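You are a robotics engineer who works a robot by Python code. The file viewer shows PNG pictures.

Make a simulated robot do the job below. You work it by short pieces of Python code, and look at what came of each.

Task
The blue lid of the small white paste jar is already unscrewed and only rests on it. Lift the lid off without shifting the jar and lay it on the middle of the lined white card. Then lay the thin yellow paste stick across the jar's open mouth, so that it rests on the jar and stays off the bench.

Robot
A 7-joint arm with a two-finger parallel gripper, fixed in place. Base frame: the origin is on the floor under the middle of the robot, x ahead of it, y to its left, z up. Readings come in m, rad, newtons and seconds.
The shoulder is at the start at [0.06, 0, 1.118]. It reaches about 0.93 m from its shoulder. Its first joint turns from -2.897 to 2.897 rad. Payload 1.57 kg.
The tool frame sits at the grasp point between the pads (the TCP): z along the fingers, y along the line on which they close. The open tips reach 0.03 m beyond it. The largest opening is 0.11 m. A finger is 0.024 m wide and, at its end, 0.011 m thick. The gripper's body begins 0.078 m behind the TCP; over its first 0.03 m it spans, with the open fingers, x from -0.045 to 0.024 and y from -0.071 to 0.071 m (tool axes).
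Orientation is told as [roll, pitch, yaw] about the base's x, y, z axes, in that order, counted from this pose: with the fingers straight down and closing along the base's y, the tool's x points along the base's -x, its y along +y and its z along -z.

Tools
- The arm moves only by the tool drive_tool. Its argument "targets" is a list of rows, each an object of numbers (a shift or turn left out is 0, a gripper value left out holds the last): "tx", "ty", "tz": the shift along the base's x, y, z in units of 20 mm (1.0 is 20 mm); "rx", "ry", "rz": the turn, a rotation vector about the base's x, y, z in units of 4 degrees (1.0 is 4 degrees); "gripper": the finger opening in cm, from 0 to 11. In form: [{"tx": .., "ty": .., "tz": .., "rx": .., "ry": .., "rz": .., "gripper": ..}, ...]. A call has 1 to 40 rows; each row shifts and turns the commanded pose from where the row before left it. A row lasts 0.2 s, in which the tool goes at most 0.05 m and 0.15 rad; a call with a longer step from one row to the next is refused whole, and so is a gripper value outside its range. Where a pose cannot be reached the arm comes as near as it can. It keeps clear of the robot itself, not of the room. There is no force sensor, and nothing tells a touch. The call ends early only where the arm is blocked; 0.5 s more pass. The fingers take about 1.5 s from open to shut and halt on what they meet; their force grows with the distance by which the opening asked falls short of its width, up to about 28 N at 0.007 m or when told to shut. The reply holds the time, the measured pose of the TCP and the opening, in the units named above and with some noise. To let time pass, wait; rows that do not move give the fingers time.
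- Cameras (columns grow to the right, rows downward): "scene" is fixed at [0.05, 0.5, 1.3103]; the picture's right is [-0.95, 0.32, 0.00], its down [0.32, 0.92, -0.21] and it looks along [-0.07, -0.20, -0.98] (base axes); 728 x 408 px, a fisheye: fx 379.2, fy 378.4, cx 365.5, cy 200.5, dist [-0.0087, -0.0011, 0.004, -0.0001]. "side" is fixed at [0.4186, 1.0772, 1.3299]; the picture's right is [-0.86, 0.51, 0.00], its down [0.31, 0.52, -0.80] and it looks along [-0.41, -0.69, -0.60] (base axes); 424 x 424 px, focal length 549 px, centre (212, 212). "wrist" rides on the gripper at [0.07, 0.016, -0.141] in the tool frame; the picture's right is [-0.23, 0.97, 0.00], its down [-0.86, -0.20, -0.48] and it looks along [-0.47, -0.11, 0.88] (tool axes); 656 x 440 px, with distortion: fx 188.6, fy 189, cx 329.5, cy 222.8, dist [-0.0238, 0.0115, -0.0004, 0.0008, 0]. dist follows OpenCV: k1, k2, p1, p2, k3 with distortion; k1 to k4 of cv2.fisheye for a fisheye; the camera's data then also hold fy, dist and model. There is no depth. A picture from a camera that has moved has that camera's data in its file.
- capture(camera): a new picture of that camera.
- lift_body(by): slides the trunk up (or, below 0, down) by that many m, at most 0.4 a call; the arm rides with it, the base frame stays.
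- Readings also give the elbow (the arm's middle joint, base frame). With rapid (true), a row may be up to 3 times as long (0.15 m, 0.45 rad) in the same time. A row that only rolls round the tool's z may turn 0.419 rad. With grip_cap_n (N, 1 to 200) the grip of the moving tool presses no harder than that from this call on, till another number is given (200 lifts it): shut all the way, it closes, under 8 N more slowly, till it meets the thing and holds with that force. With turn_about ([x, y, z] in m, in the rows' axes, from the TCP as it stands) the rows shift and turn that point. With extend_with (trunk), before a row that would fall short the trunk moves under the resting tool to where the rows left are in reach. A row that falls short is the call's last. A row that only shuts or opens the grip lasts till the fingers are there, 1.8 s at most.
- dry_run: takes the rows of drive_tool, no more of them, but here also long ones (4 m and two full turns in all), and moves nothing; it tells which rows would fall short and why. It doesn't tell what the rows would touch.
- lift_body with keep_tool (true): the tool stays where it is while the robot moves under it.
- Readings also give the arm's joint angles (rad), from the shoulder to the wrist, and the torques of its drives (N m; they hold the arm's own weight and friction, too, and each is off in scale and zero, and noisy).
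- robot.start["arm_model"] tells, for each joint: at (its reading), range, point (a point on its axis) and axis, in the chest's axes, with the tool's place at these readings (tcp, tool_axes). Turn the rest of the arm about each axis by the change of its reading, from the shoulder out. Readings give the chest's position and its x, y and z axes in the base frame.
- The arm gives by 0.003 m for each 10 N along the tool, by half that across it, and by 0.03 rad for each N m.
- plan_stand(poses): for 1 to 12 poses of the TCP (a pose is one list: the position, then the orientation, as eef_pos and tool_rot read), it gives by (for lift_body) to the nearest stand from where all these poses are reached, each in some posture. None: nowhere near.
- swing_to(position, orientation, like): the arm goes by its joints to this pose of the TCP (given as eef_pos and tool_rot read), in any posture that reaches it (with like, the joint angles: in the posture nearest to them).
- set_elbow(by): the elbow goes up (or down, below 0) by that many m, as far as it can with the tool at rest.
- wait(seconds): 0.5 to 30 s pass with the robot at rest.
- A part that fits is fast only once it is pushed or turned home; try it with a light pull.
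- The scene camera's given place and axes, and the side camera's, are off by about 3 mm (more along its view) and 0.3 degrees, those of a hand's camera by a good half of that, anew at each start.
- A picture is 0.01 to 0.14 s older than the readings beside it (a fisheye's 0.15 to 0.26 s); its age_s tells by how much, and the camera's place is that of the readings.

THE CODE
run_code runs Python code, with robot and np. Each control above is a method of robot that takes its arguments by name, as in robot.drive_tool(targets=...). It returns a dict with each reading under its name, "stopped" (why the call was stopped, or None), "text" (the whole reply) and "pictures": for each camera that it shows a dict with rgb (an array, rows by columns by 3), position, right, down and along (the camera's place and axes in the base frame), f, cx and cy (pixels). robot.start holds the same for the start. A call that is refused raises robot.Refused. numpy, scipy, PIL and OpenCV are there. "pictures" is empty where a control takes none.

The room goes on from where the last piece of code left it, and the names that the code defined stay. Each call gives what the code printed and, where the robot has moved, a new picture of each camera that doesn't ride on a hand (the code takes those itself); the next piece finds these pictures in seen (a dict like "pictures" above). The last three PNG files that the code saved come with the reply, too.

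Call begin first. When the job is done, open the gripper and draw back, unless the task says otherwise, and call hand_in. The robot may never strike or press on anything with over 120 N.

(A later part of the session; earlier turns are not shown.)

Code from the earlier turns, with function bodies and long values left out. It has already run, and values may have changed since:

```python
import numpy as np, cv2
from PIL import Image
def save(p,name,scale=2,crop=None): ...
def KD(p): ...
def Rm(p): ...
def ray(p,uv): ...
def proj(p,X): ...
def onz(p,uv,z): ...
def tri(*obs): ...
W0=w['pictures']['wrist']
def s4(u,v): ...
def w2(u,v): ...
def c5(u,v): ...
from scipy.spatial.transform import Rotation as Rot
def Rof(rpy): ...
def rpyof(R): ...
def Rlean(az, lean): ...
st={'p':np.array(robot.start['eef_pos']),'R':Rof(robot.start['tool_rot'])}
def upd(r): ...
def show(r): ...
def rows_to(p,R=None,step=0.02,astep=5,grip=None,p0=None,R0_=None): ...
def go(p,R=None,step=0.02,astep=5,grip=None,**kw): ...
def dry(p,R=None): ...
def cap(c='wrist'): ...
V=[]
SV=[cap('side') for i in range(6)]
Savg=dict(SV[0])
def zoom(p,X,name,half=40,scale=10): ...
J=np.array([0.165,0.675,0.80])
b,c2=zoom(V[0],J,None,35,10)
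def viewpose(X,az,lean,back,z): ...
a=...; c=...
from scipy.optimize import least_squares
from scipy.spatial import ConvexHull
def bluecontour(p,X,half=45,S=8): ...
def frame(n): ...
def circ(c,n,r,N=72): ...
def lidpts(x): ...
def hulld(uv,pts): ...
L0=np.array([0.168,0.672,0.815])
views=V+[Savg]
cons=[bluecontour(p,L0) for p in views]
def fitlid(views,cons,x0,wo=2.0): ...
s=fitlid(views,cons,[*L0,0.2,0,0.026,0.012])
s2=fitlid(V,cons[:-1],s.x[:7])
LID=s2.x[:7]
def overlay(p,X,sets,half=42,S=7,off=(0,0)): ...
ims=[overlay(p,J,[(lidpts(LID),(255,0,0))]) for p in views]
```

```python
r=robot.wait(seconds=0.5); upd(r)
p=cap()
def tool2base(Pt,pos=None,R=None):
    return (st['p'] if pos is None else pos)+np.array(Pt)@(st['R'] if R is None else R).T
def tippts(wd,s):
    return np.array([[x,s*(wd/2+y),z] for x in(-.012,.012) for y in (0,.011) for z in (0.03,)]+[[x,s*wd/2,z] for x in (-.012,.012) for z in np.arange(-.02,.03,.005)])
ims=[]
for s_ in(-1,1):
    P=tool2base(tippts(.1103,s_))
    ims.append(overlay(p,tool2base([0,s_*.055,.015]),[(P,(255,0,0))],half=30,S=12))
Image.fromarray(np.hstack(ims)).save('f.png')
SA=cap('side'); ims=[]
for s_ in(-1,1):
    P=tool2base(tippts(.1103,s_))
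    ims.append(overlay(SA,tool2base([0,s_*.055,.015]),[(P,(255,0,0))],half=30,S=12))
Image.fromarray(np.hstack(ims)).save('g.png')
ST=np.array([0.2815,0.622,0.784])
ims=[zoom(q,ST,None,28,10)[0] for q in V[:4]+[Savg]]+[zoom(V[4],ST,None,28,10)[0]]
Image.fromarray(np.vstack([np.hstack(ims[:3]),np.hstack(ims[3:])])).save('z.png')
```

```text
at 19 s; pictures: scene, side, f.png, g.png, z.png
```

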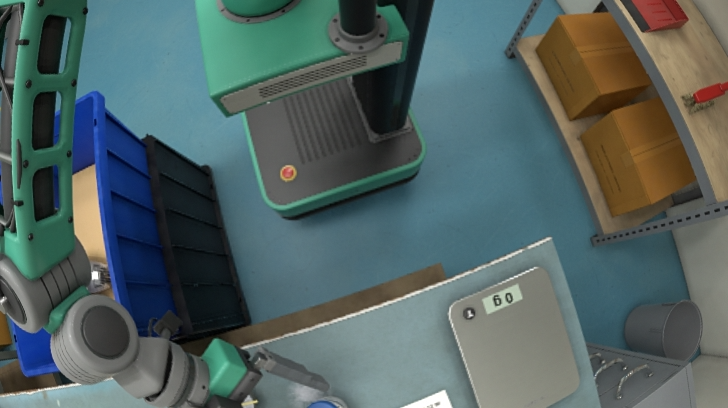

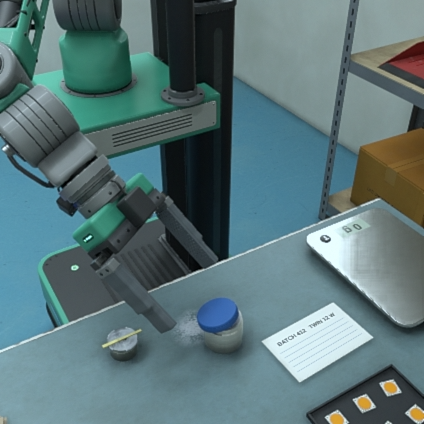

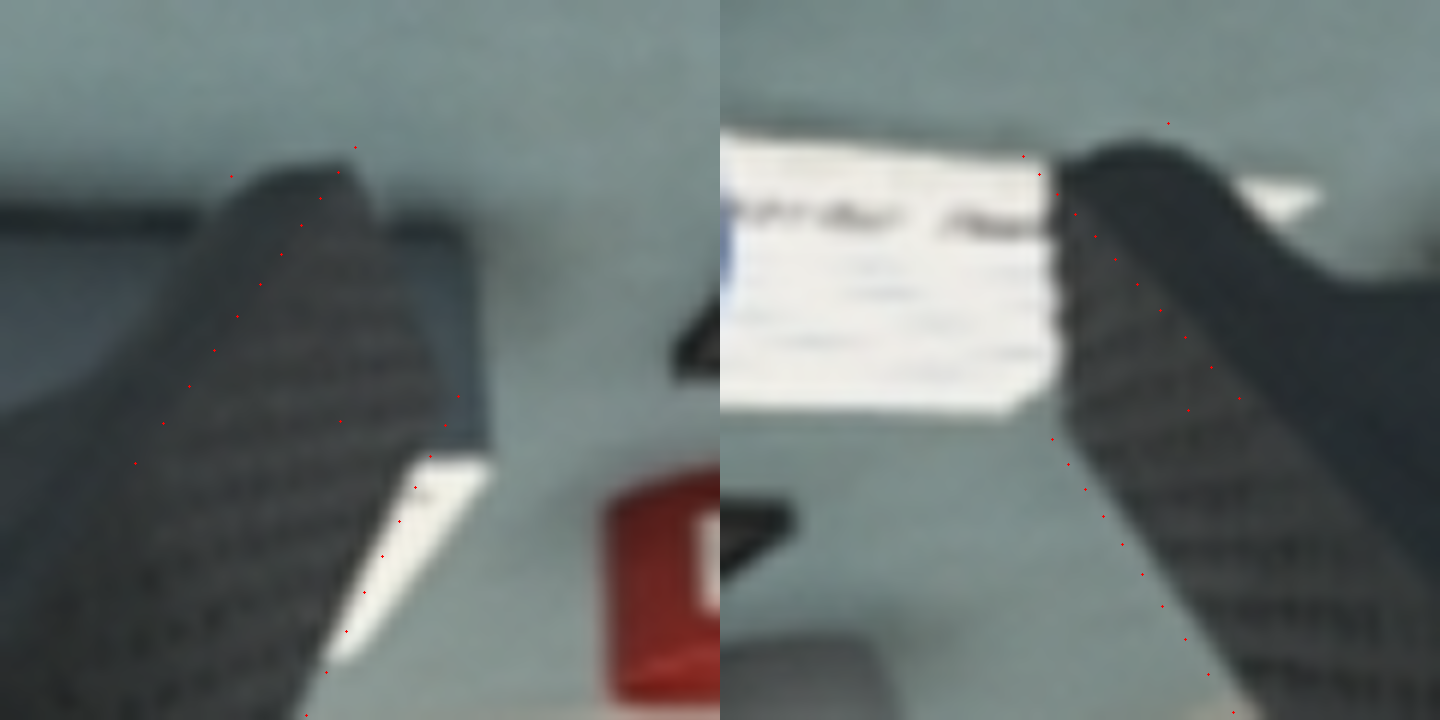

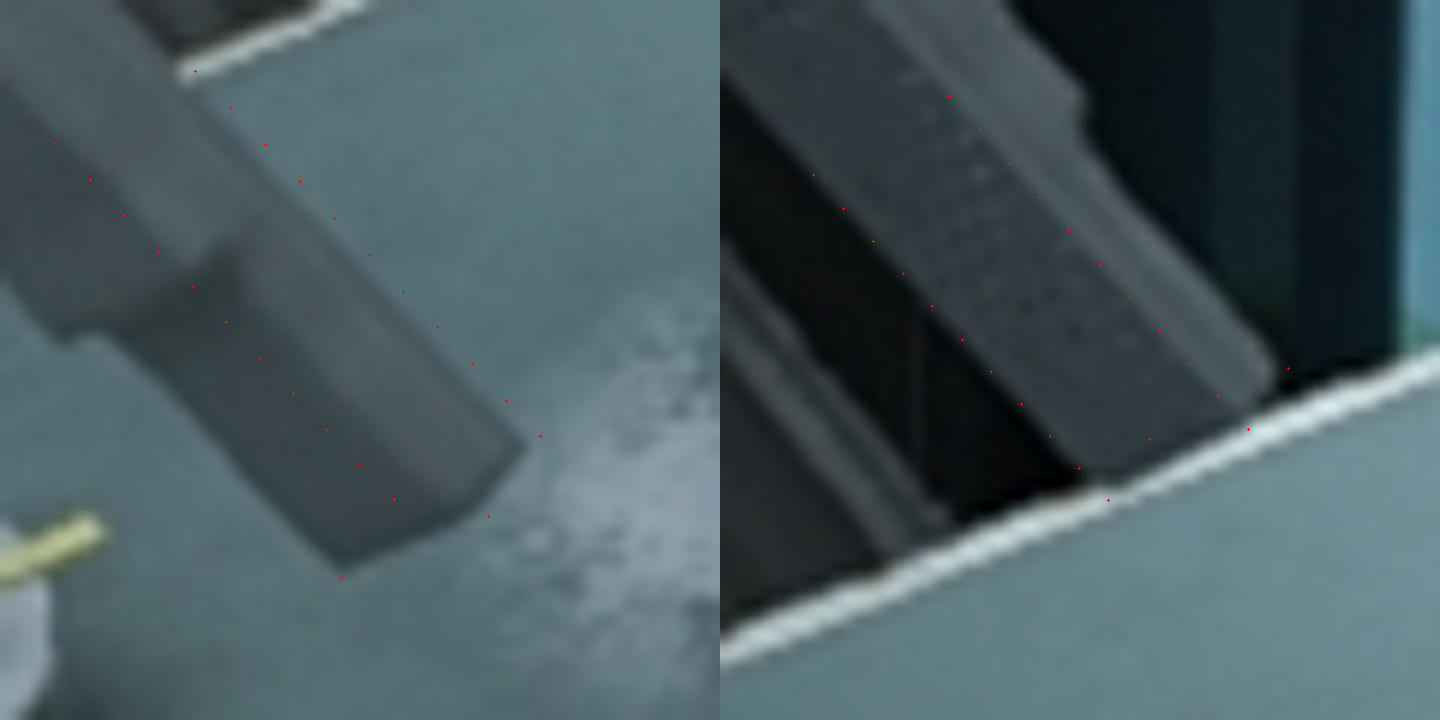

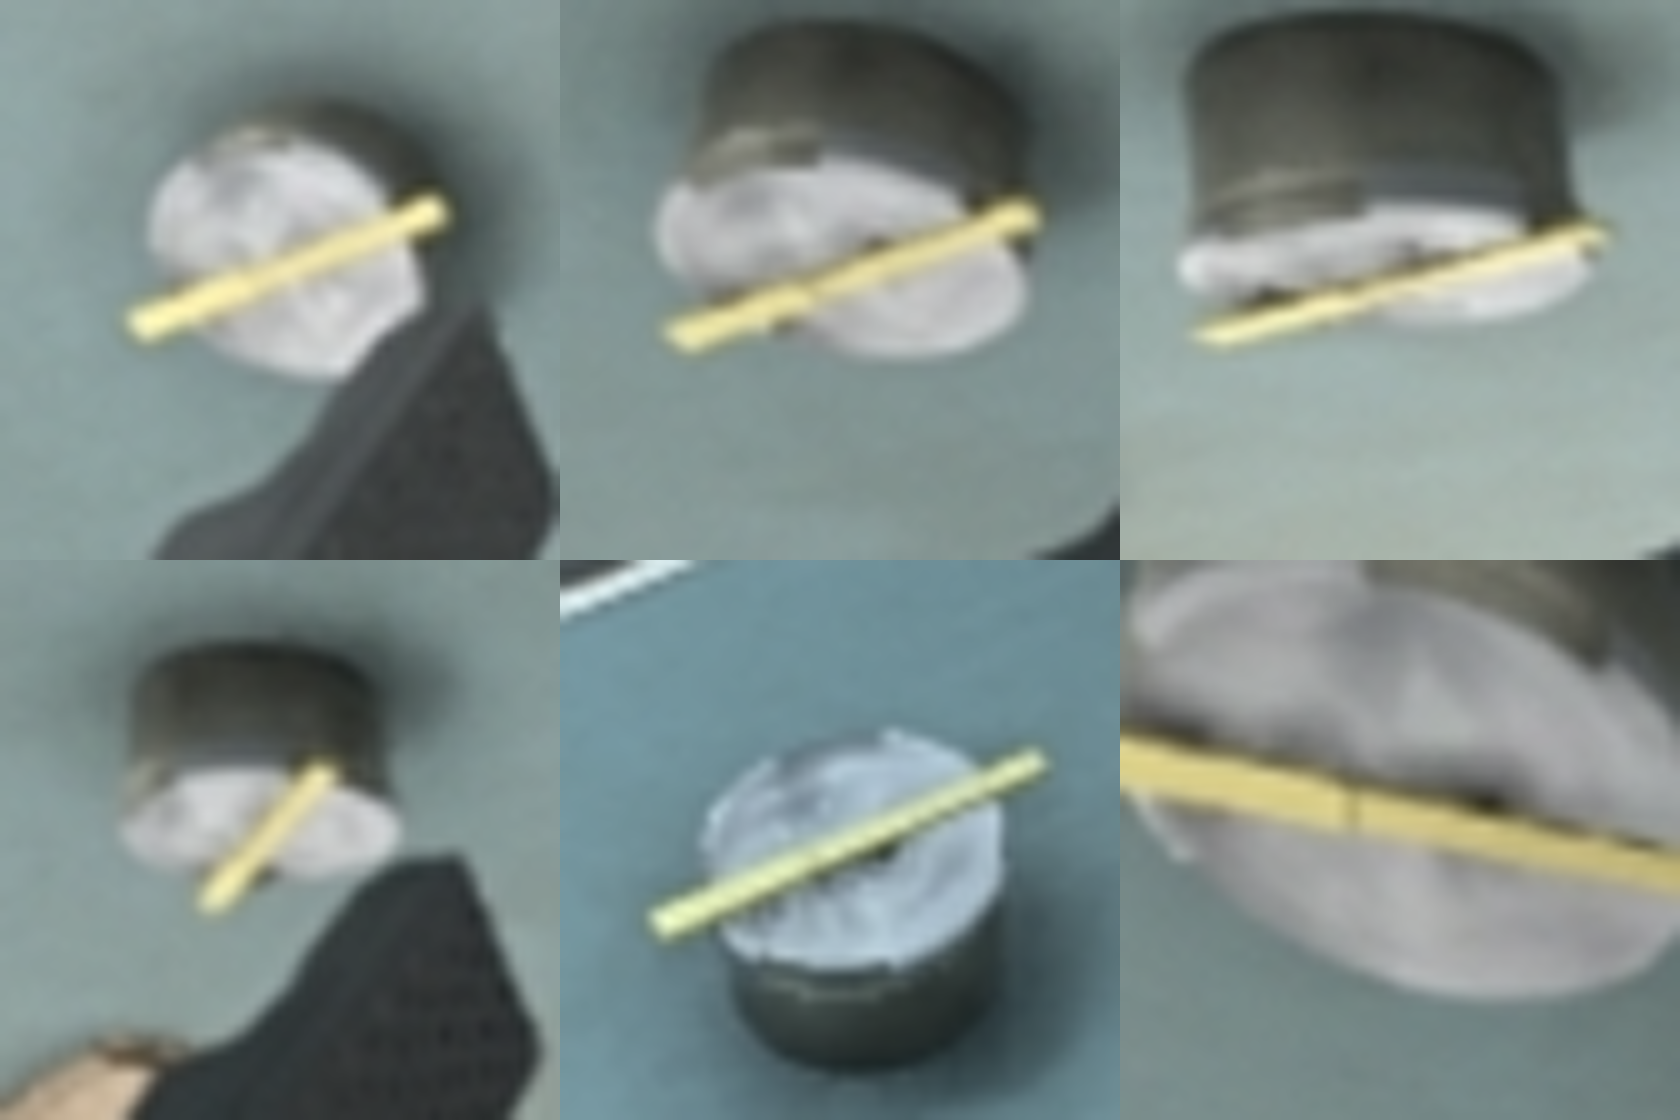

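```python
from scipy.ndimage import map_coordinates, gaussian_filter1d
def samp(im,uv):
    return np.stack([map_coordinates(im[...,k].astype(float),[uv[...,1],uv[...,0]],order=3,mode='nearest') for k in range(3)],-1)
CARD=np.array([[0.1198,0.7016],[-0.008,0.6954],[-0.011,0.7721],[0.1165,0.778]]);CZ=0.761
def cardedges(p):
    out=[];cen=proj(p,np.r_[CARD.mean(0),CZ])
    for e in range(4):
        A=np.r_[CARD[e],CZ];B=np.r_[CARD[(e+1)%4],CZ]
        for t in np.linspace(.08,.92,14):
            u=proj(p,A+(B-A)*t);d=proj(p,A+(B-A)*(t+.01))-u;d/=np.linalg.norm(d);n=np.array([-d[1],d[0]])
            if n@(u-cen)<0:n=-n
            if not(5<u[0]<p['rgb'].shape[1]-5 and 5<u[1]<p['rgb'].shape[0]-5):continue
            s=np.arange(-3.5,3.51,.1);c=samp(p['rgb'],u+s[:,None]*n)
            o=c[-8:].mean(0);g=c[:,0]; i=g[:30].max()
            if i<170 or not(70<o[0]<165 and o[1]-o[0]>8):continue
            k=np.argmin(np.gradient(gaussian_filter1d(g,3))[8:-8])+8
            out.append((e,*(u+s[k]*n)))
    return np.array(out).reshape(-1,3)
def topedge(p,x,off=(0,0)):
    n=np.array([x[3],x[4],1.]);n/=np.linalg.norm(n);P=circ(x[:3],n,x[5]-.001,48);out=[]
    cen=proj(p,x[:3])+off
    for X in P:
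        rad=(X-x[:3])/np.linalg.norm(X-x[:3]);v=p['position']-X;v/=np.linalg.norm(v)
        if rad@v<0.4:continue
        u=proj(p,X)+off;nn=proj(p,X-n*.003)+off-u;nn/=np.linalg.norm(nn)
        s=np.arange(-4,2.51,.1);g=samp(p['rgb'],u+s[:,None]*nn).sum(1)
        gr=np.gradient(gaussian_filter1d(g,4));k=np.argmin(gr[3:-3])+3
        out.append(u+s[k]*nn)
    return np.array(out).reshape(-1,2)
AV=V+[W0,Savg]; isw=[1]*6+[0]
CE=[cardedges(p) for p in AV];print([len(c) for c in CE])
LC=cons[:5]+[None,cons[5]]
TE=[topedge(p,s.x[:7]) if c is not None else None for p,c in zip(AV,LC)];print([None if c is None else len(c) for c in TE])
def adj(p,d):
    q=dict(p);M=Rm(p);q['position']=p['position']+np.array(d[:3])@M
    M2=Rot.from_rotvec(d[3:6]).as_matrix()@M;q['right'],q['down'],q['along']=M2;return q
def polyd(P,pts):
    A=P;B=np.roll(P,-1,0);d=B-A;t=np.clip(((pts[:,None]-A)*d).sum(2)/(d*d).sum(1),0,1)
    D=pts[:,None]-(A+t[...,None]*d);dist=np.linalg.norm(D,axis=2);k=dist.argmin(1);i=np.arange(len(pts))
    return dist[i,k]*np.sign(d[k,0]*D[i,k,1]-d[k,1]*D[i,k,0])
def lidpts2(x,ch):
    n=np.array([x[3],x[4],1.]);n/=np.linalg.norm(n)
    return circ(x[:3],n,x[5]-ch),np.r_[circ(x[:3],n,x[5]-ch),circ(x[:3]-n*ch,n,x[5]),circ(x[:3]-n*x[6],n,x[5])]
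def unpack(x): return x[:6],x[6:12],x[12:20].reshape(4,2),x[20],x[21:28],x[28],x[29:].reshape(-1,6)
def res(x):
    dw,ds,card,cz,lid,ch,dv=unpack(x);out=[]
    T,P=lidpts2(lid,ch)
    for i,p in enumerate(AV):
        q=adj(p,dw+dv[i]) if isw[i] else adj(p,ds)
        ce=CE[i]
        if len(ce):
            d=ray(q,ce[:,1:]);e=ce[:,0].astype(int);C=np.c_[card,np.full(4,cz)]-q['position']
            N=np.cross(C,np.roll(C,-1,0));N/=np.linalg.norm(N,axis=1)[:,None]
            out.append((d*N[e]).sum(1)*q['f']/0.4)
        if LC[i] is not None:
            out.append(hulld(proj(q,P),LC[i][::2])/0.5)
            if len(TE[i]): out.append(polyd(proj(q,T),TE[i])/0.4)
    out+= [dw/np.r_[[.0015]*3,[.003]*3],ds/np.r_[.003,.003,.005,[.005]*3],(dv/np.r_[[.0003]*3,[.001]*3]).ravel(),[(ch-.001)/.001]]
    return np.concatenate(out)
x0=np.r_[np.zeros(12),CARD.ravel(),CZ,s.x[:7],.001,np.zeros(36)]
xs=np.full(len(x0),.001);xs[24:26]=.02
B=least_squares(res,x0,x_scale=xs,loss='soft_l1',max_nfev=40)
dw,ds,card,cz,lid,ch,dv=unpack(B.x)
np.set_printoptions(suppress=True,precision=4,linewidth=150)
print(dw,ds,card,cz,lid,ch,dv,np.std(B.fun),sep='\n')
ims=[overlay(adj(p,dw+dv[i]) if isw[i] else adj(p,ds),J,[(lidpts2(lid,ch)[0],(255,0,0)),(lidpts2(lid,ch)[1][144:],(255,255,0))]) for i,p in enumerate(AV) if i!=5]
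Image.fromarray(np.vstack([np.hstack(ims[:3]),np.hstack(ims[3:])])).save('z.png')
```

```text
[42, 49, 54, 41, 19, 56, 56]
[0, 13, 15, 15, 13, None, 15]
[ 0.0014 -0.0005  0.001  -0.0014  0.0007  0.0023]
[-0.0002 -0.0032  0.0019  0.0015 -0.0011  0.001 ]
[[ 0.1179  0.6995]
 [-0.0097  0.6936]
 [-0.0132  0.7705]
 [ 0.1144  0.7762]]
0.7622340175761821
[ 0.1653  0.6631  0.8104  0.2075 -0.224   0.0262  0.0098]
0.0006433434007327256
[[-0.0001 -0.      0.0001 -0.      0.0004  0.    ]
 [-0.0005 -0.0002 -0.0006 -0.0004  0.0005  0.    ]
 [ 0.0003 -0.0003  0.0001 -0.0012 -0.0006 -0.    ]
 [ 0.0002  0.0001  0.0002  0.0005 -0.0001  0.0005]
 [ 0.      0.0005 -0.      0.0008 -0.0001 -0.0003]
 [-0.     -0.     -0.     -0.      0.0001  0.    ]]
0.46513255539395687
at 19 s; pictures: z.png
```

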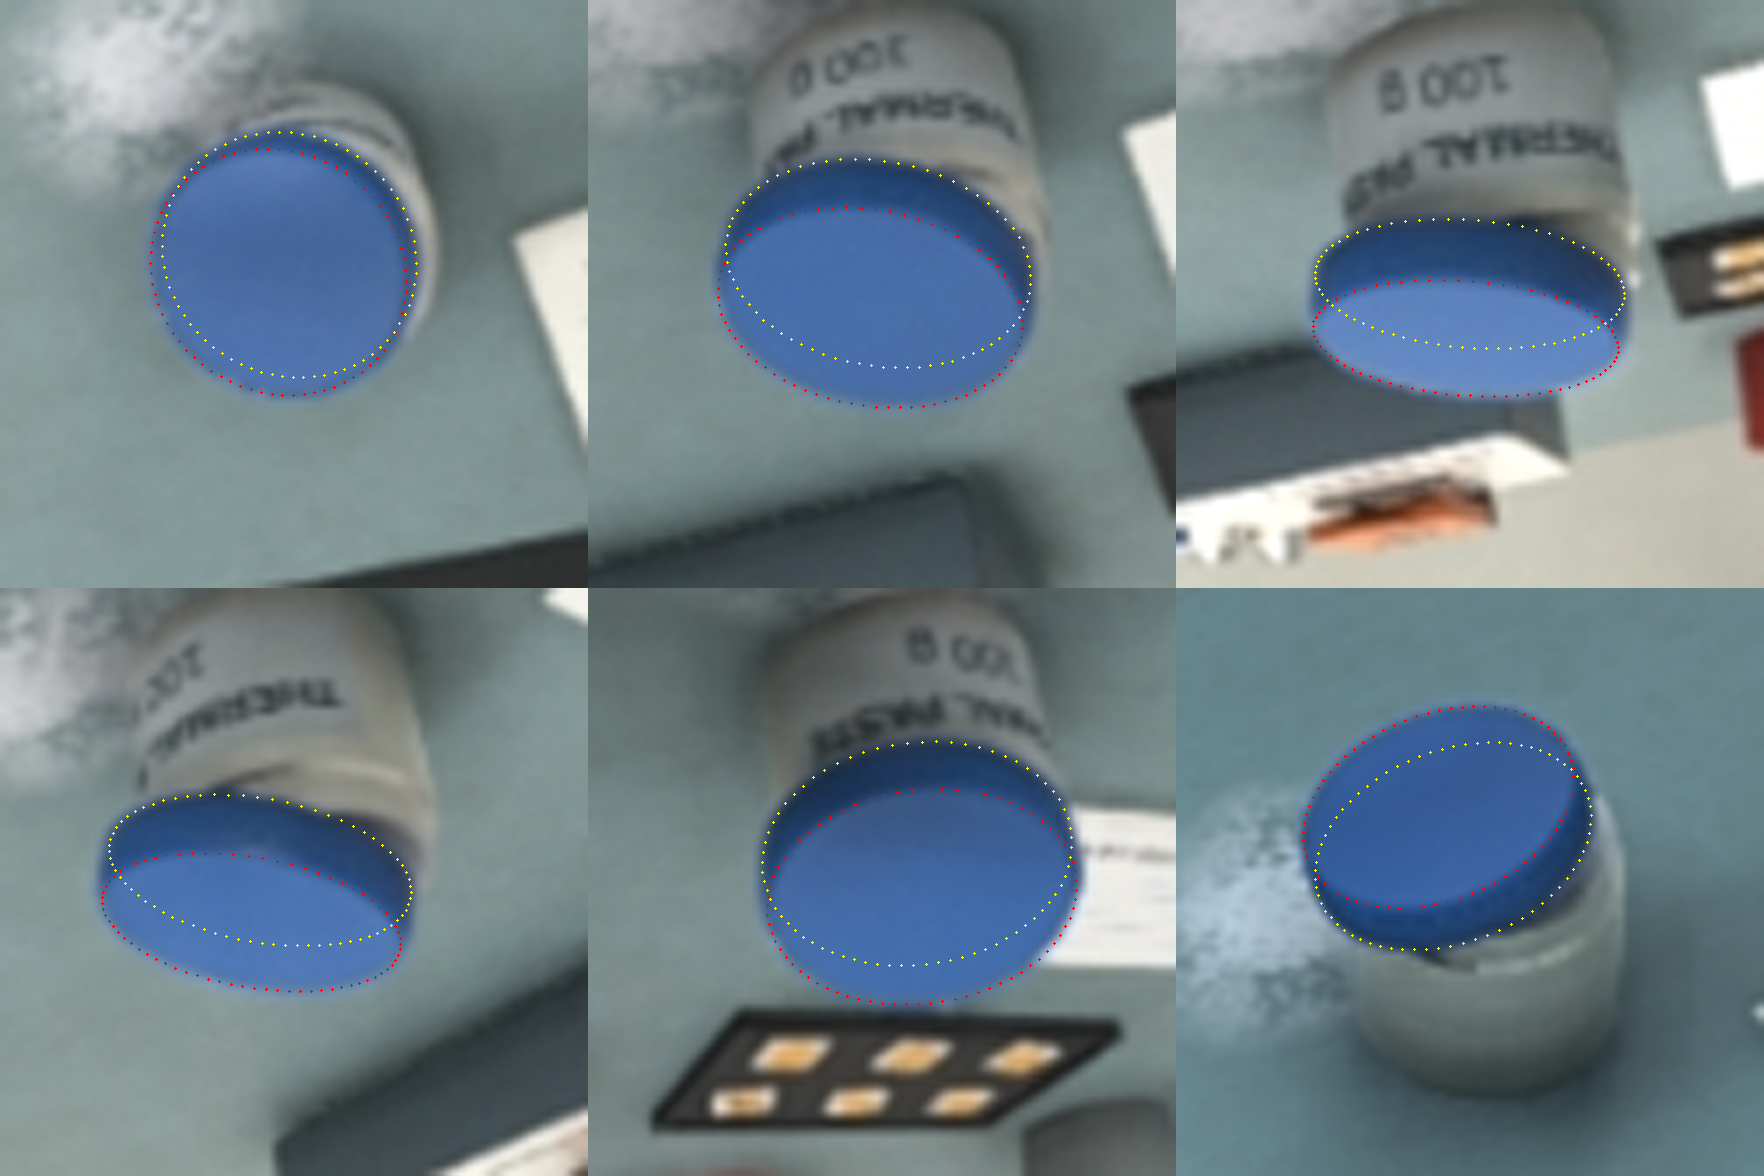

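```python
go([0.15,0.61,0.89],Rlean(100,20))
go([0.05,0.61,0.85],Rlean(90,5))
def avgcap(c,n=3):
    ps=[cap(c) for i in range(n)];q=dict(ps[0]);q['rgb']=np.mean([p['rgb'] for p in ps],0).round().astype(np.uint8)
    for k in('position','right','down','along'): q[k]=np.mean([p[k] for p in ps],0)
    return q
def meas(n=4):
    rs=[robot.capture(camera='side') for i in range(n)]
    st['p']=np.mean([r['eef_pos'] for r in rs],0);st['R']=Rot.from_matrix([Rof(r['tool_rot']) for r in rs]).mean().as_matrix();st['w']=np.mean([r['gripper_width'] for r in rs])
    q=dict(rs[0]['pictures']['side']);q['rgb']=np.mean([r['pictures']['side']['rgb'] for r in rs],0).round().astype(np.uint8)
    return q,np.std([r['eef_pos'] for r in rs],0)
def grip(g,**kw):
    r=robot.drive_tool(targets=[{'gripper':g},{},{},{}],**kw);upd(r);show(r);return r
FV=[]
for g in(11,6,2):
    grip(g);sq,sd=meas();print(st['p'],sd,st['w'])
    FV.append(dict(w=avgcap('wrist'),s=sq,p=st['p'].copy(),R=st['R'].copy(),wd=st['w']))
ims=[];ims2=[]
for s_ in(-1,1):
    row=[];row2=[]
    for f in FV:
        P=tool2base(tippts(f['wd'],s_),f['p'],f['R']);X=tool2base([0,s_*f['wd']/2,.02],f['p'],f['R'])
        row.append(overlay(adj(f['w'],dw),X,[(P,(255,0,0))],half=24,S=12));row2.append(overlay(adj(f['s'],ds),X,[(P,(255,0,0))],half=24,S=12))
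    ims.append(np.hstack(row));ims2.append(np.hstack(row2))
Image.fromarray(np.vstack(ims)).save('f.png');Image.fromarray(np.vstack(ims2)).save('g.png')
```

```text
t 21.2 pos [0.1501, 0.6089, 0.8908] rot [ -0.1 -20.  100. ] w 0.1103 stop None q [-1.351, 0.335, 0.466, 1.223, -0.187, 0.782, -0.241]
t 22.9 pos [0.0484, 0.6091, 0.849] rot [-0.2 -4.7 90. ] w 0.1103 stop None q [-1.593, 0.585, 0.379, 1.023, 0.009, 1.072, 0.014]
t 23.8 pos [0.0485, 0.6093, 0.849] rot [-0.1 -4.8 90. ] w 0.1103 stop None q [-1.592, 0.585, 0.379, 1.023, 0.007, 1.072, 0.014]
Traceback (most recent call last):
  File "code12", line 17, in <module>
    grip(g);sq,sd=meas();print(st['p'],sd,st['w'])
                  ~~~~^^
  File "code12", line 10, in meas
    st['p']=np.mean([r['eef_pos'] for r in rs],0);st['R']=Rot.from_matrix([Rof(r['tool_rot']) for r in rs]).mean().as_matrix();st['w']=np.mean([r['gripper_width'] for r in rs])
                     ~^^^^^^^^^^^
KeyError: 'eef_pos'
at 24 s; pictures: scene, side
```

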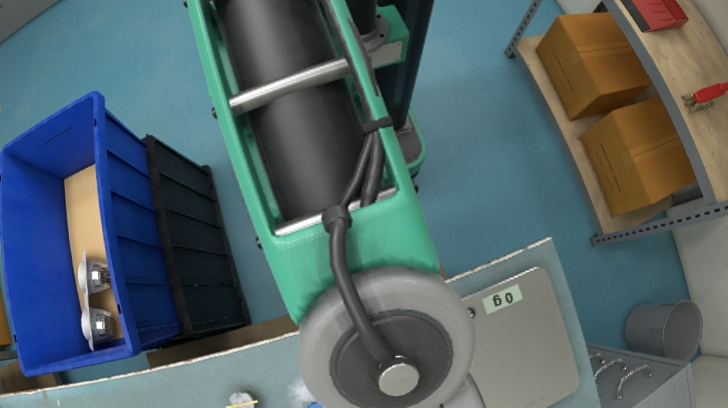

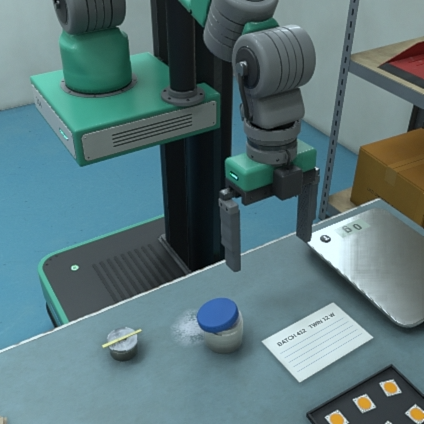

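```python
def meas(n=3):
    rs=[robot.wait(seconds=0.5) for i in range(n)]
    st['p']=np.mean([r['eef_pos'] for r in rs],0);st['R']=Rot.from_matrix([Rof(r['tool_rot']) for r in rs]).mean().as_matrix();st['w']=np.mean([r['gripper_width'] for r in rs])
    return np.std([r['eef_pos'] for r in rs],0)
def snap():
    sd=meas();return dict(w=avgcap('wrist'),s=avgcap('side'),p=st['p'].copy(),R=st['R'].copy(),wd=st['w'],sd=sd)
FV=[]
for g in(11,6,2):
    grip(g);FV.append(snap());print(st['p'],FV[-1]['sd'],st['w'])
ims=[];ims2=[]
for s_ in(-1,1):
    row=[];row2=[]
    for f in FV:
        P=tool2base(tippts(f['wd'],s_),f['p'],f['R']);X=tool2base([0,s_*f['wd']/2,.02],f['p'],f['R'])
        row.append(overlay(adj(f['w'],dw),X,[(P,(255,0,0))],half=24,S=12));row2.append(overlay(adj(f['s'],ds),X,[(P,(255,0,0))],half=24,S=12))
    ims.append(np.hstack(row));ims2.append(np.hstack(row2))
Image.fromarray(np.vstack(ims)).save('f.png');Image.fromarray(np.vstack(ims2)).save('g.png')
```

```text
t 24.7 pos [0.0485, 0.6093, 0.849] rot [-0.1 -4.8 90. ] w 0.1103 stop None q [-1.592, 0.585, 0.379, 1.023, 0.007, 1.072, 0.014]
[0.0485 0.6093 0.849 ] [0. 0. 0.] 0.1103
t 28.0 pos [0.0491, 0.6102, 0.8487] rot [-0.1 -4.7 90. ] w 0.0604 stop None q [-1.59, 0.586, 0.379, 1.023, 0.007, 1.072, 0.012]
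[0.0491 0.6102 0.8487] [0. 0. 0.] 0.0604
t 31.1 pos [0.0493, 0.6102, 0.8497] rot [-0.1 -4.7 90. ] w 0.0203 stop None q [-1.59, 0.586, 0.377, 1.021, 0.007, 1.073, 0.012]
[0.0493 0.6102 0.8496] [0. 0. 0.] 0.0203
at 33 s; pictures: scene, side, f.png, g.png
```

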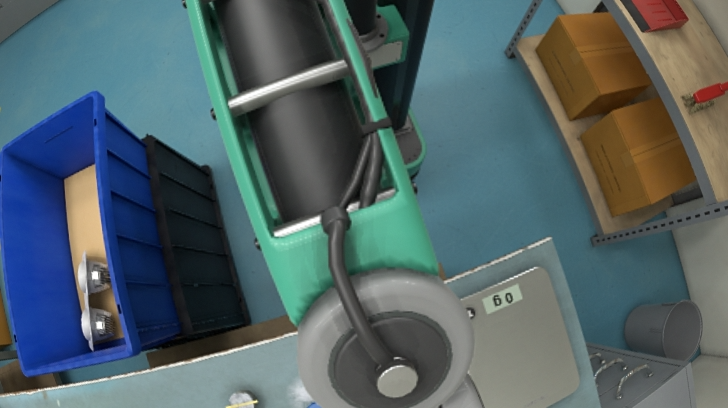

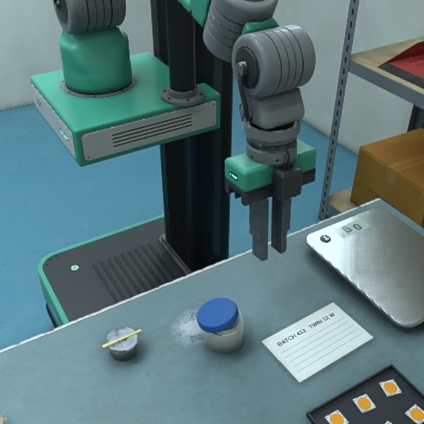

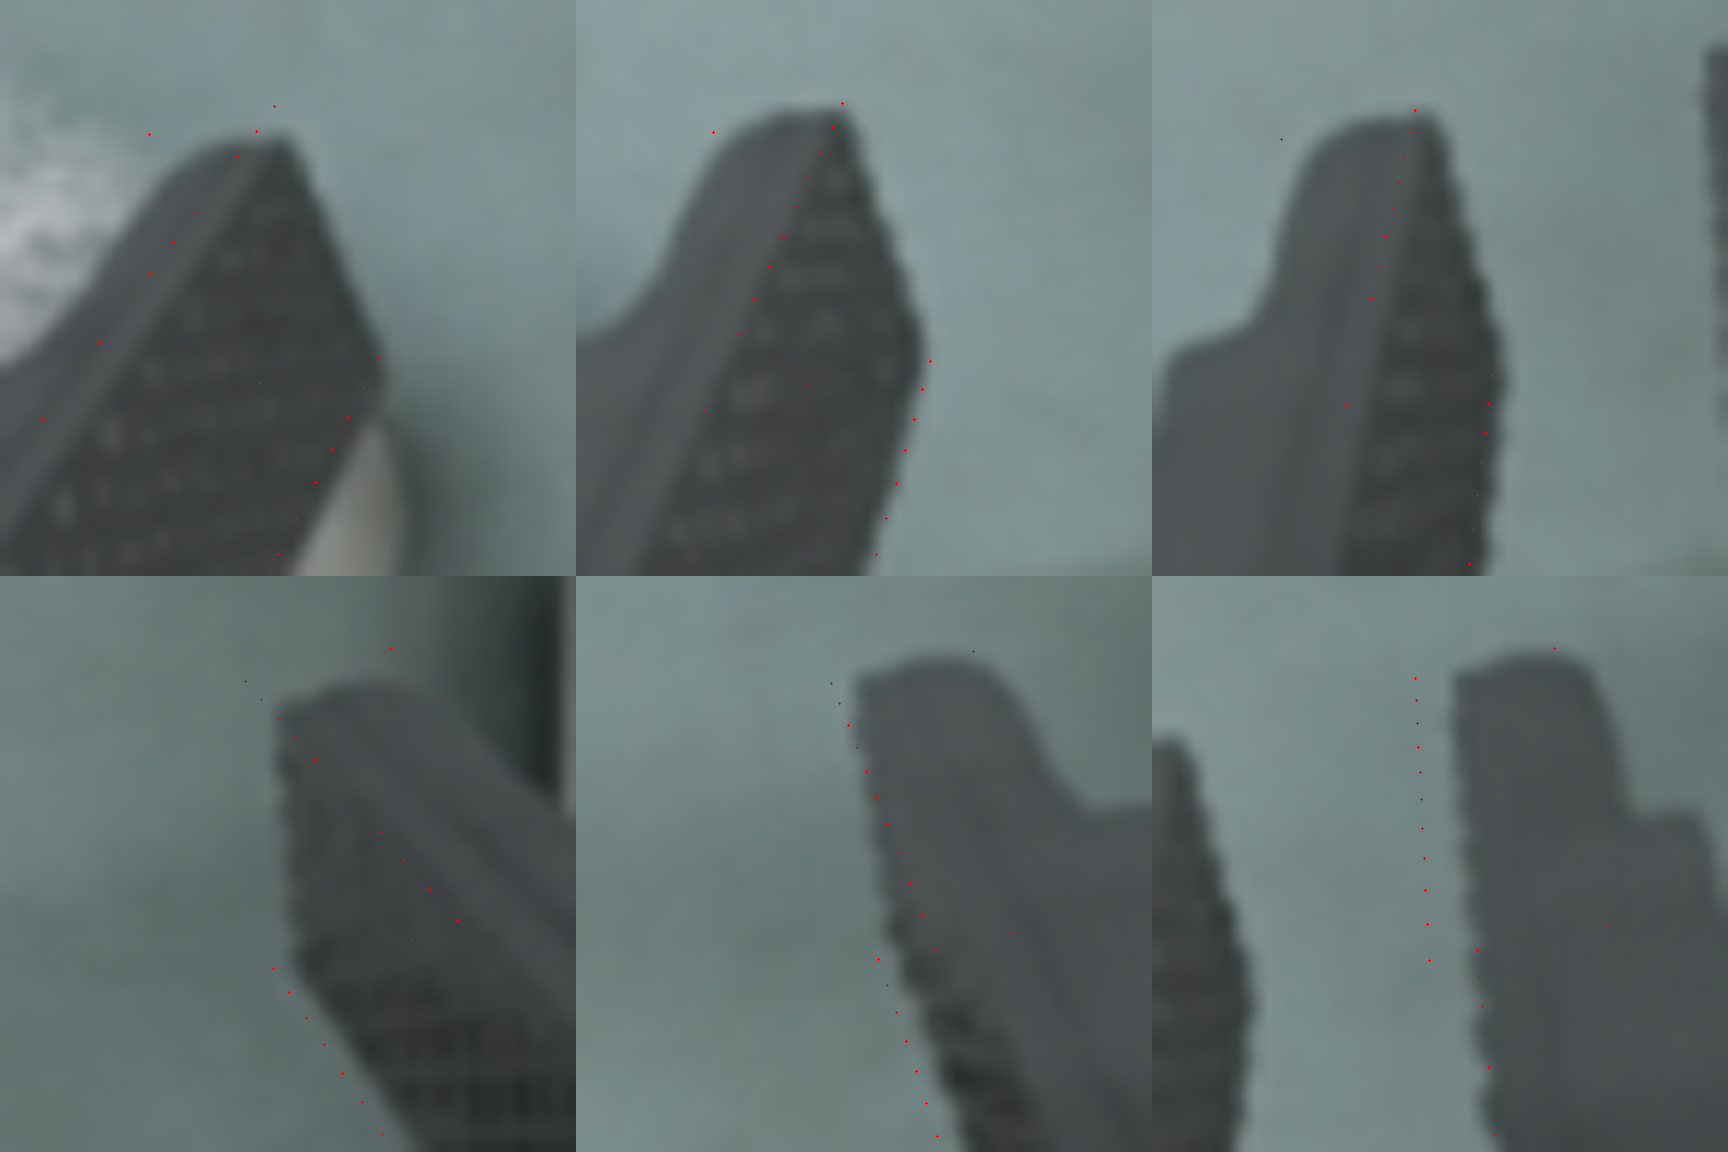

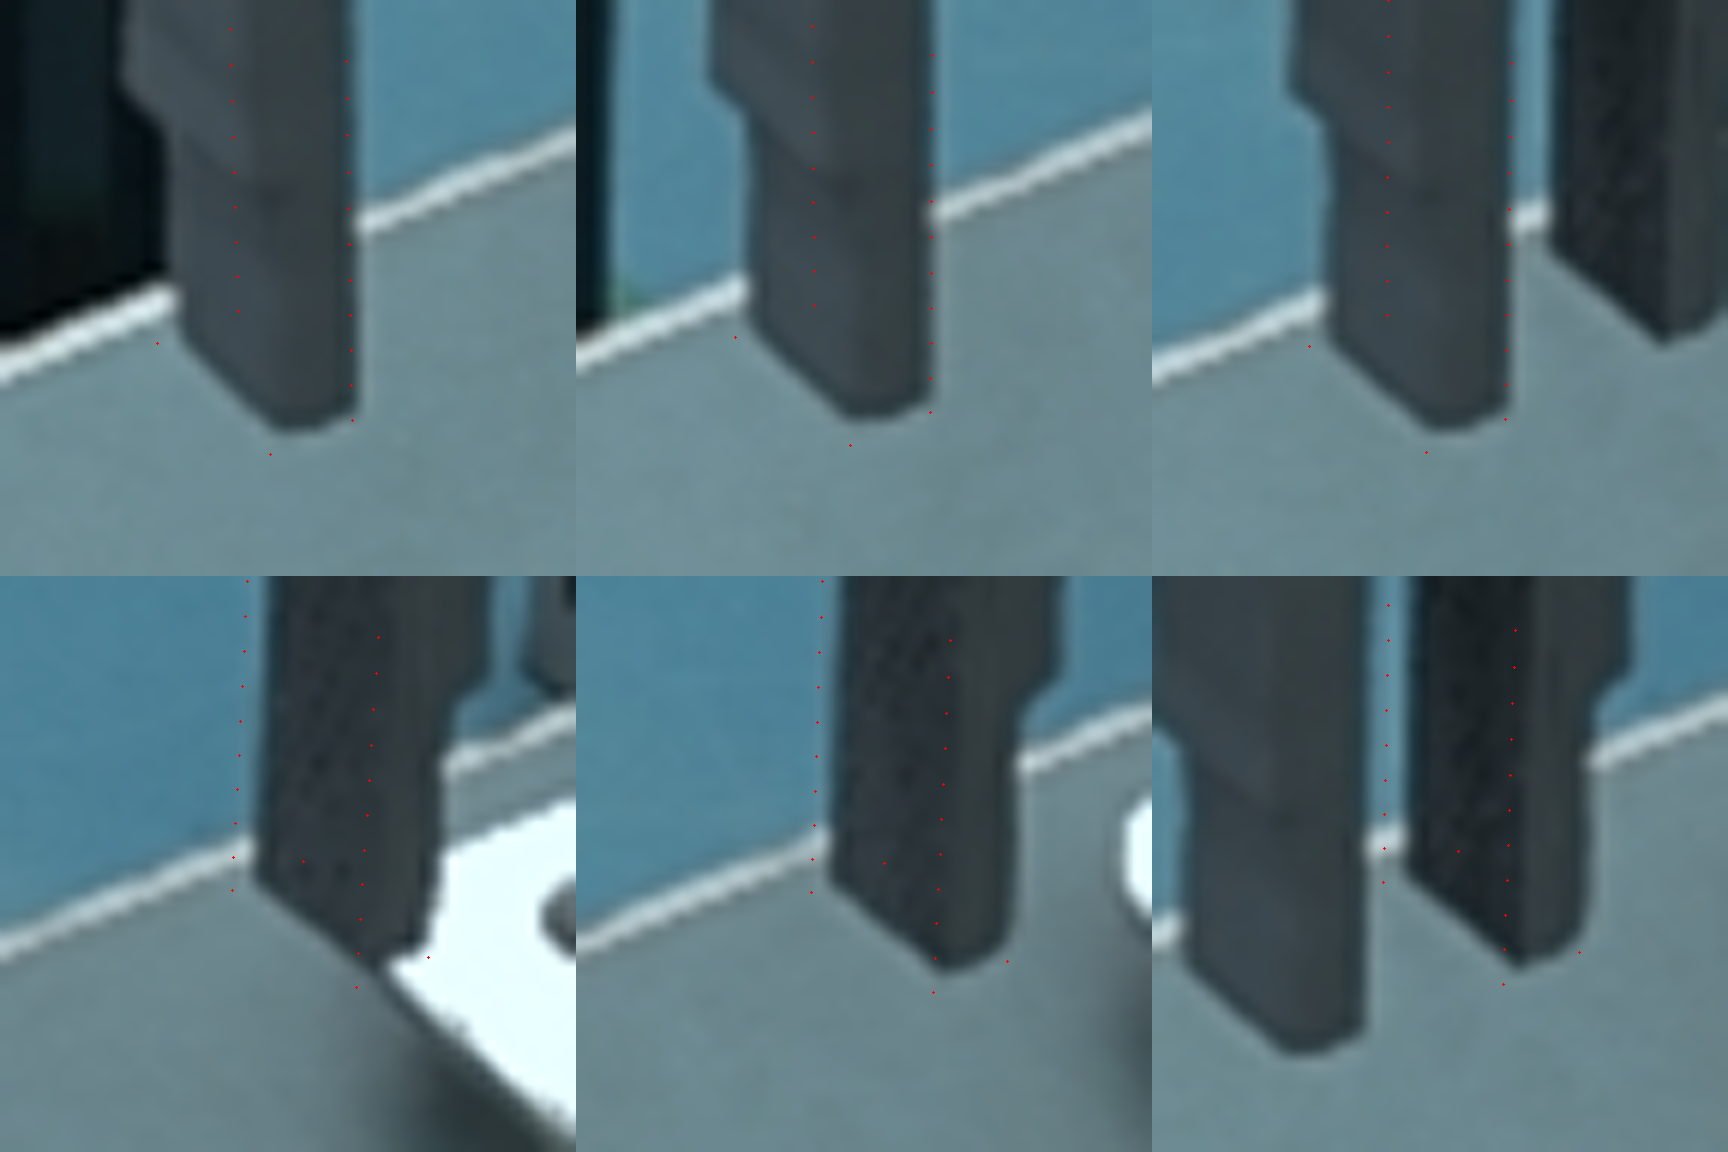

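```python
for f in FV:
    print((f['w']['position']-f['p'])@f['R'], (Rm(f['w'])@f['R']).ravel(), f['w']['position'])
for i in range(3):
    r=robot.wait(seconds=0.5);p=cap();print(r['eef_pos'],r['tool_rot'],r['joint angles'],p['position'],p['along'])
am=robot.start['arm_model']
def fk(q,chest):
    P=np.array(am['tcp']);R=np.array(am['tool_axes']).T
    for i in range(6,-1,-1):
        Ri=Rot.from_rotvec(np.array(am['axis'][i])*(q[i]-am['at'][i])).as_matrix();o=np.array(am['point'][i])
        P=o+Ri@(P-o);R=Ri@R
    return P+chest,R
print(fk(r['joint angles'],r['chest position'])[0],r['chest position'])
print(robot.capture(camera='wrist')['text'])
```

```text
[ 0.0679  0.0184 -0.1413] [-0.2267  0.9739  0.0027 -0.8555 -0.1978 -0.4785 -0.4655 -0.1108  0.8781] [0.0299 0.5299 0.9841]
[ 0.0702  0.0175 -0.1407] [-0.2269  0.9739  0.0002 -0.8551 -0.199  -0.4788 -0.4663 -0.1089  0.8779] [0.0314 0.5287 0.9832]
[ 0.0693  0.0185 -0.1399] [-0.2249  0.9744  0.001  -0.8565 -0.1972 -0.477  -0.4646 -0.1081  0.8789] [0.0306 0.5297 0.9834]
[0.0493, 0.6102, 0.8496] [-0.001, -0.082, 1.57] [-1.59, 0.586, 0.377, 1.021, 0.007, 1.073, 0.012] [0.0306 0.5297 0.9834] [ 0.1094  0.5349 -0.8378]
[0.0493, 0.6102, 0.8496] [-0.001, -0.082, 1.57] [-1.59, 0.586, 0.377, 1.021, 0.007, 1.073, 0.012] [0.0306 0.5297 0.9834] [ 0.1094  0.5349 -0.8378]
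[0.0493, 0.6102, 0.8497] [-0.001, -0.082, 1.57] [-1.59, 0.586, 0.377, 1.021, 0.007, 1.073, 0.012] [0.0306 0.5297 0.9834] [ 0.1094  0.5349 -0.8378]
[0.0497 0.6105 0.8522] [0.0, 0.0003, 1.0196]
taken
at 34 s; pictures: scene, side
```

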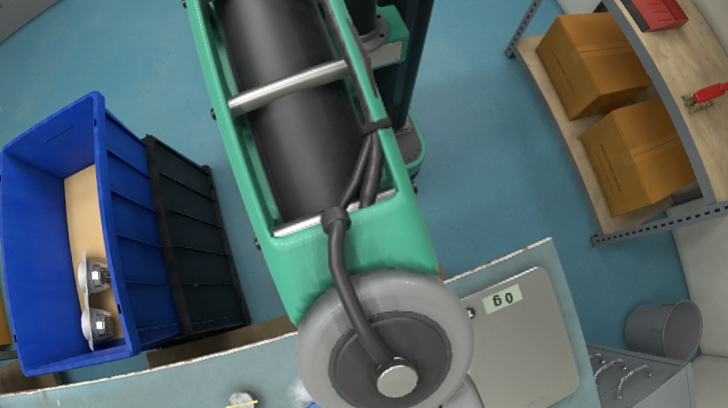

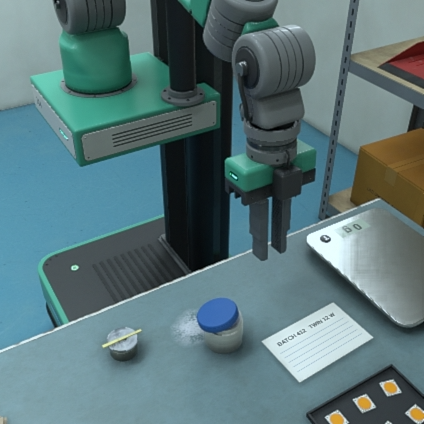

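```python
def tilepx(p,X,uv,half=24,S=12):
    u=np.round(proj(p,X)).astype(int); return (np.array(uv)+.5)/S-.5+u-half
FO=[]
wp={(-1,0):[(290,137),(389,378)],(-1,1):[(270,108),(349,350)],(-1,2):[(283,112),(354,375)],(1,0):[(277,129),(293,389)],(1,1):[(277,104),(314,369)],(1,2):[(300,102),None]}
sp={(-1,0):[None,(357,410)],(-1,1):[None,(355,402)],(-1,2):[None,(356,408)],(1,0):[(252,302),None],(1,1):[(253,304),(369,397)],(1,2):[(254,296),(368,394)]}
for cam,dd,d0 in(('w',wp,dw),('s',sp,ds)):
    for (s_,k),l in dd.items():
        f=FV[k];X=tool2base([0,s_*f['wd']/2,.02],f['p'],f['R'])
        for sx,uv in zip((1,-1),l):
            if uv: FO.append((cam,k,s_,sx,tilepx(adj(f[cam],d0),X,uv)))
MC=np.mean([Rm(f['w'])@f['R'] for f in FV],0); MC=Rot.from_matrix(MC).as_matrix()
PAIRS=[(f['w'],f['p']) for f in FV]+[(W0,np.array(robot.start['eef_pos'])),(V[0],np.array([0.1599,0.6212,0.9005])),(V[1],np.array([0.155,0.6138,0.851])),(V[2],np.array([0.1588,0.5997,0.8334])),(V[3],np.array([0.1237,0.6303,0.8629])),(V[4],np.array([0.2024,0.6255,0.8575]))]
cs=np.array([(p['position']-e)@(Rm(p).T@MC) for p,e in PAIRS]);print(cs,cs.mean(0),cs.std(0))
CT=cs.mean(0)
def toolof(p):
    R=Rm(p).T@MC; R=Rot.from_matrix(R).as_matrix(); return p['position']-R@CT,R
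AV=V+[W0,Savg]+[FV[2]['w']];isw=[1]*6+[0,1]
CE=[cardedges(adj(p,dw) if w_ else adj(p,ds)) for p,w_ in zip(AV,isw)];LC=LC[:7]+[None];TE=TE[:7]+[None]
def res2(x):
    y=x[:-6];a,zt,g=x[-6:-3];dt=x[-3:];out=[res(y)]
    for cam,k,s_,sx,uv in FO:
        f=FV[k];P,R=toolof(f['w']);X=P+R@(np.array([sx*a,s_*(f['wd']/2+g),zt])+dt)
        out.append((proj(adj(f[cam],y[:6] if cam=='w' else y[6:12]),X)-uv)/0.4)
    out+=[[(zt-.03)/.001],dt/.0003]
    return np.concatenate(out)
x0=np.r_[B.x,np.zeros(12),.0115,.03,.0005,0,0,0];xs=np.full(len(x0),.001);xs[24:26]=.02
B2=least_squares(res2,x0,x_scale=xs,loss='soft_l1',max_nfev=30)
dw,ds,card,cz,lid,ch,dv=unpack(B2.x[:-6]);print(dw,ds,card,card.mean(0),cz,lid,B2.x[-6:],B2.fun[-4-2*len(FO):].round(1),sep='\n')
```

```text
[[ 0.0679  0.0181 -0.1413]
 [ 0.0701  0.0176 -0.1408]
 [ 0.0694  0.0187 -0.1398]
 [ 0.0703  0.018  -0.1407]
 [ 0.0718  0.019  -0.1425]
 [ 0.069   0.0183 -0.1405]
 [ 0.0686  0.0187 -0.1398]
 [ 0.0718  0.016  -0.1425]
 [ 0.0699  0.0176 -0.1395]] [ 0.0699  0.018  -0.1408] [0.0012 0.0008 0.001 ]
[ 0.0007 -0.0002  0.0006 -0.0011  0.0006  0.0022]
[-0.0008 -0.005   0.0009  0.0044 -0.0007  0.0016]
[[ 0.1187  0.6996]
 [-0.0091  0.6936]
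 [-0.0127  0.7707]
 [ 0.1152  0.7763]]
[0.053  0.7351]
0.7620032739996623
[ 0.1662  0.6631  0.8103  0.2062 -0.2247  0.0263  0.0098]
[ 0.0114  0.029   0.0007  0.0003  0.0005 -0.0001]
[-0.4 -0.4 -0.5 -0.9 -0.5 -0.3  0.5  0.5 -0.4  0.3 -0.3 -2.1  0.   0.5  2.   3.  -0.2  0.5  1.1  0.4 -0.5  0.1  1.2  0.  -0.9 -0.8  0.9  0.7  1.3
  0.9 -1.2 -0.  -1.3  0.3 -0.2  0.6 -0.1  0.4 -1.   0.9  1.7 -0.2]
at 34 s; pictures: none, as the robot has not moved
```

```python
cc=np.r_[card.mean(0),cz+0.005]
for lean in(12,14,16,18,20):
    R=Rlean(90,lean);p=cc-R@[0,0,0.028]
    for dz in(0,0.03):
        print(lean,dz,robot.dry_run(targets=rows_to(p+[0,0,dz],R,0.04,8))['text'])
```

```text
12 0 every row is in reach
12 0.03 every row is in reach
14 0 every row is in reach
14 0.03 every row is in reach
16 0 every row is in reach
16 0.03 every row is in reach
18 0 every row is in reach
18 0.03 every row is in reach
20 0 every row is in reach
20 0.03 every row is in reach
at 34 s; pictures: scene, side
```

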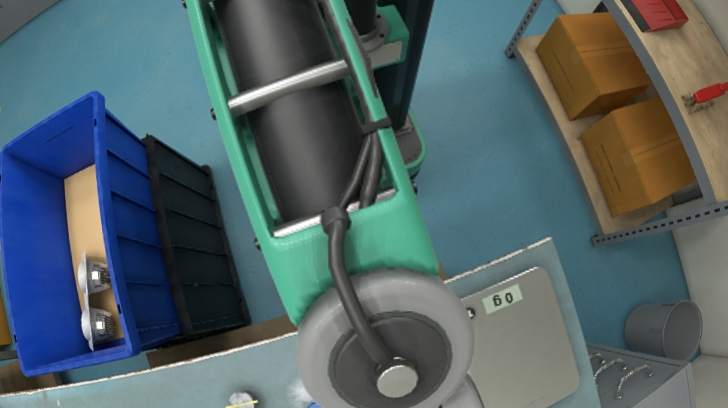

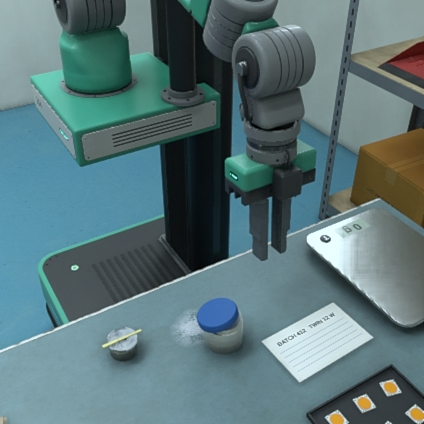

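```python
DT=np.array([0.0003,0.0005,-0.0001]); ZT=0.0293
def here():
    p=cap();P,R=toolof(p);st['p']=P+R@DT;st['R']=R;st['cam']=p;return st['p'],R
def goc(p,R=None,step=0.02,astep=4,it=1,tol=0.0005,**kw):
    here(); R=st['R'] if R is None else R
    r=go(p,R,step,astep,**kw)
    for i in range(it+1):
        robot.wait(seconds=0.5);P,Rc=here();e=np.array(p)-P;a=np.degrees(Rot.from_matrix(R@Rc.T).as_rotvec())
        print('  err mm',(e*1000).round(1),'deg',a.round(2))
        if i==it or r['stopped'] or (np.linalg.norm(e)<tol and np.linalg.norm(a)<0.4): break
        r=go(p,R,step,astep)
    return r
n=np.array([lid[3],lid[4],1.]);n/=np.linalg.norm(n)
tilt=np.degrees(np.arccos(n[2]));az=np.degrees(np.arctan2(-n[1],-n[0]));print(tilt,az)
RG=Rlean(az,tilt+15)
GT=np.array([0.005,0,ZT])
PG=lid[:3]-n*0.007-RG@GT;print(PG)
goc([0.06,0.61,0.885],it=0,grip=7.5)
dry(PG+[0,0,.045],RG)
goc(PG+n*0.04,RG)
goc(PG+n*0.014,RG,step=0.008)
def fingerpts(wd,P,R):
    L=[]
    for s_ in(-1,1):
        L+=[[x,s_*(wd/2+.0007),ZT] for x in np.linspace(-.0114,.0114,9)]+[[x,s_*(wd/2+.0007),z] for x in(-.0114,.0114) for z in np.arange(0,.029,.003)]
    return P+np.array(L)@R.T
def look(X,sets=[],half=50,S=8,name='z.png'):
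    r=robot.wait(seconds=0.5);here();wd=r['gripper_width'];F=fingerpts(wd,st['p'],st['R'])
    a=adj(avgcap('wrist'),dw);b=adj(avgcap('side'),ds)
    Image.fromarray(np.hstack([overlay(q,X,[(F,(0,255,0))]+sets,half,S) for q in(a,b)])).save(name);return a,b
a,b=look(lid[:3],[(lidpts2(lid,ch)[0],(255,0,0))])
```

```text
16.96106361801233 132.5407055022616
[0.1725 0.6563 0.8311]
t 35.3 pos [0.061, 0.6107, 0.887] rot [-0.1 -5.2 90.1] w 0.0754 stop None q [-1.569, 0.55, 0.351, 1.019, 0.003, 1.134, -0.005]
  err mm [-0.9  0.1 -2.1] deg [-0.52 -0.02  0.15]
every row is in reach
t 38.9 pos [0.1795, 0.6475, 0.8666] rot [ -0.1 -31.6 132.6] w 0.0754 stop None q [-1.126, 0.693, 0.368, 0.929, -0.749, 0.773, -0.555]
  err mm [ 0.5 -0.3  1.7] deg [0.28 0.15 0.1 ]
t 40.0 pos [0.1822, 0.6484, 0.8693] rot [ -0.2 -32.4 132.6] w 0.0754 stop None q [-1.121, 0.684, 0.374, 0.937, -0.754, 0.759, -0.559]
  err mm [-0.2 -0.6 -0.3] deg [-0.39 -0.22  0.07]
t 41.8 pos [0.1748, 0.6521, 0.8458] rot [  0.1 -31.7 132.5] w 0.0754 stop None q [-1.138, 0.724, 0.382, 0.918, -0.721, 0.742, -0.579]
  err mm [ 1.   0.5 -0.2] deg [ 0.26  0.06 -0.1 ]
t 42.8 pos [0.1756, 0.6524, 0.8443] rot [ -0.3 -31.8 132.6] w 0.0754 stop None q [-1.138, 0.721, 0.386, 0.922, -0.714, 0.735, -0.588]
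  err mm [-1.  -0.5 -0.3] deg [-0.29  0.25  0.02]
at 44 s; pictures: scene, side, z.png
```

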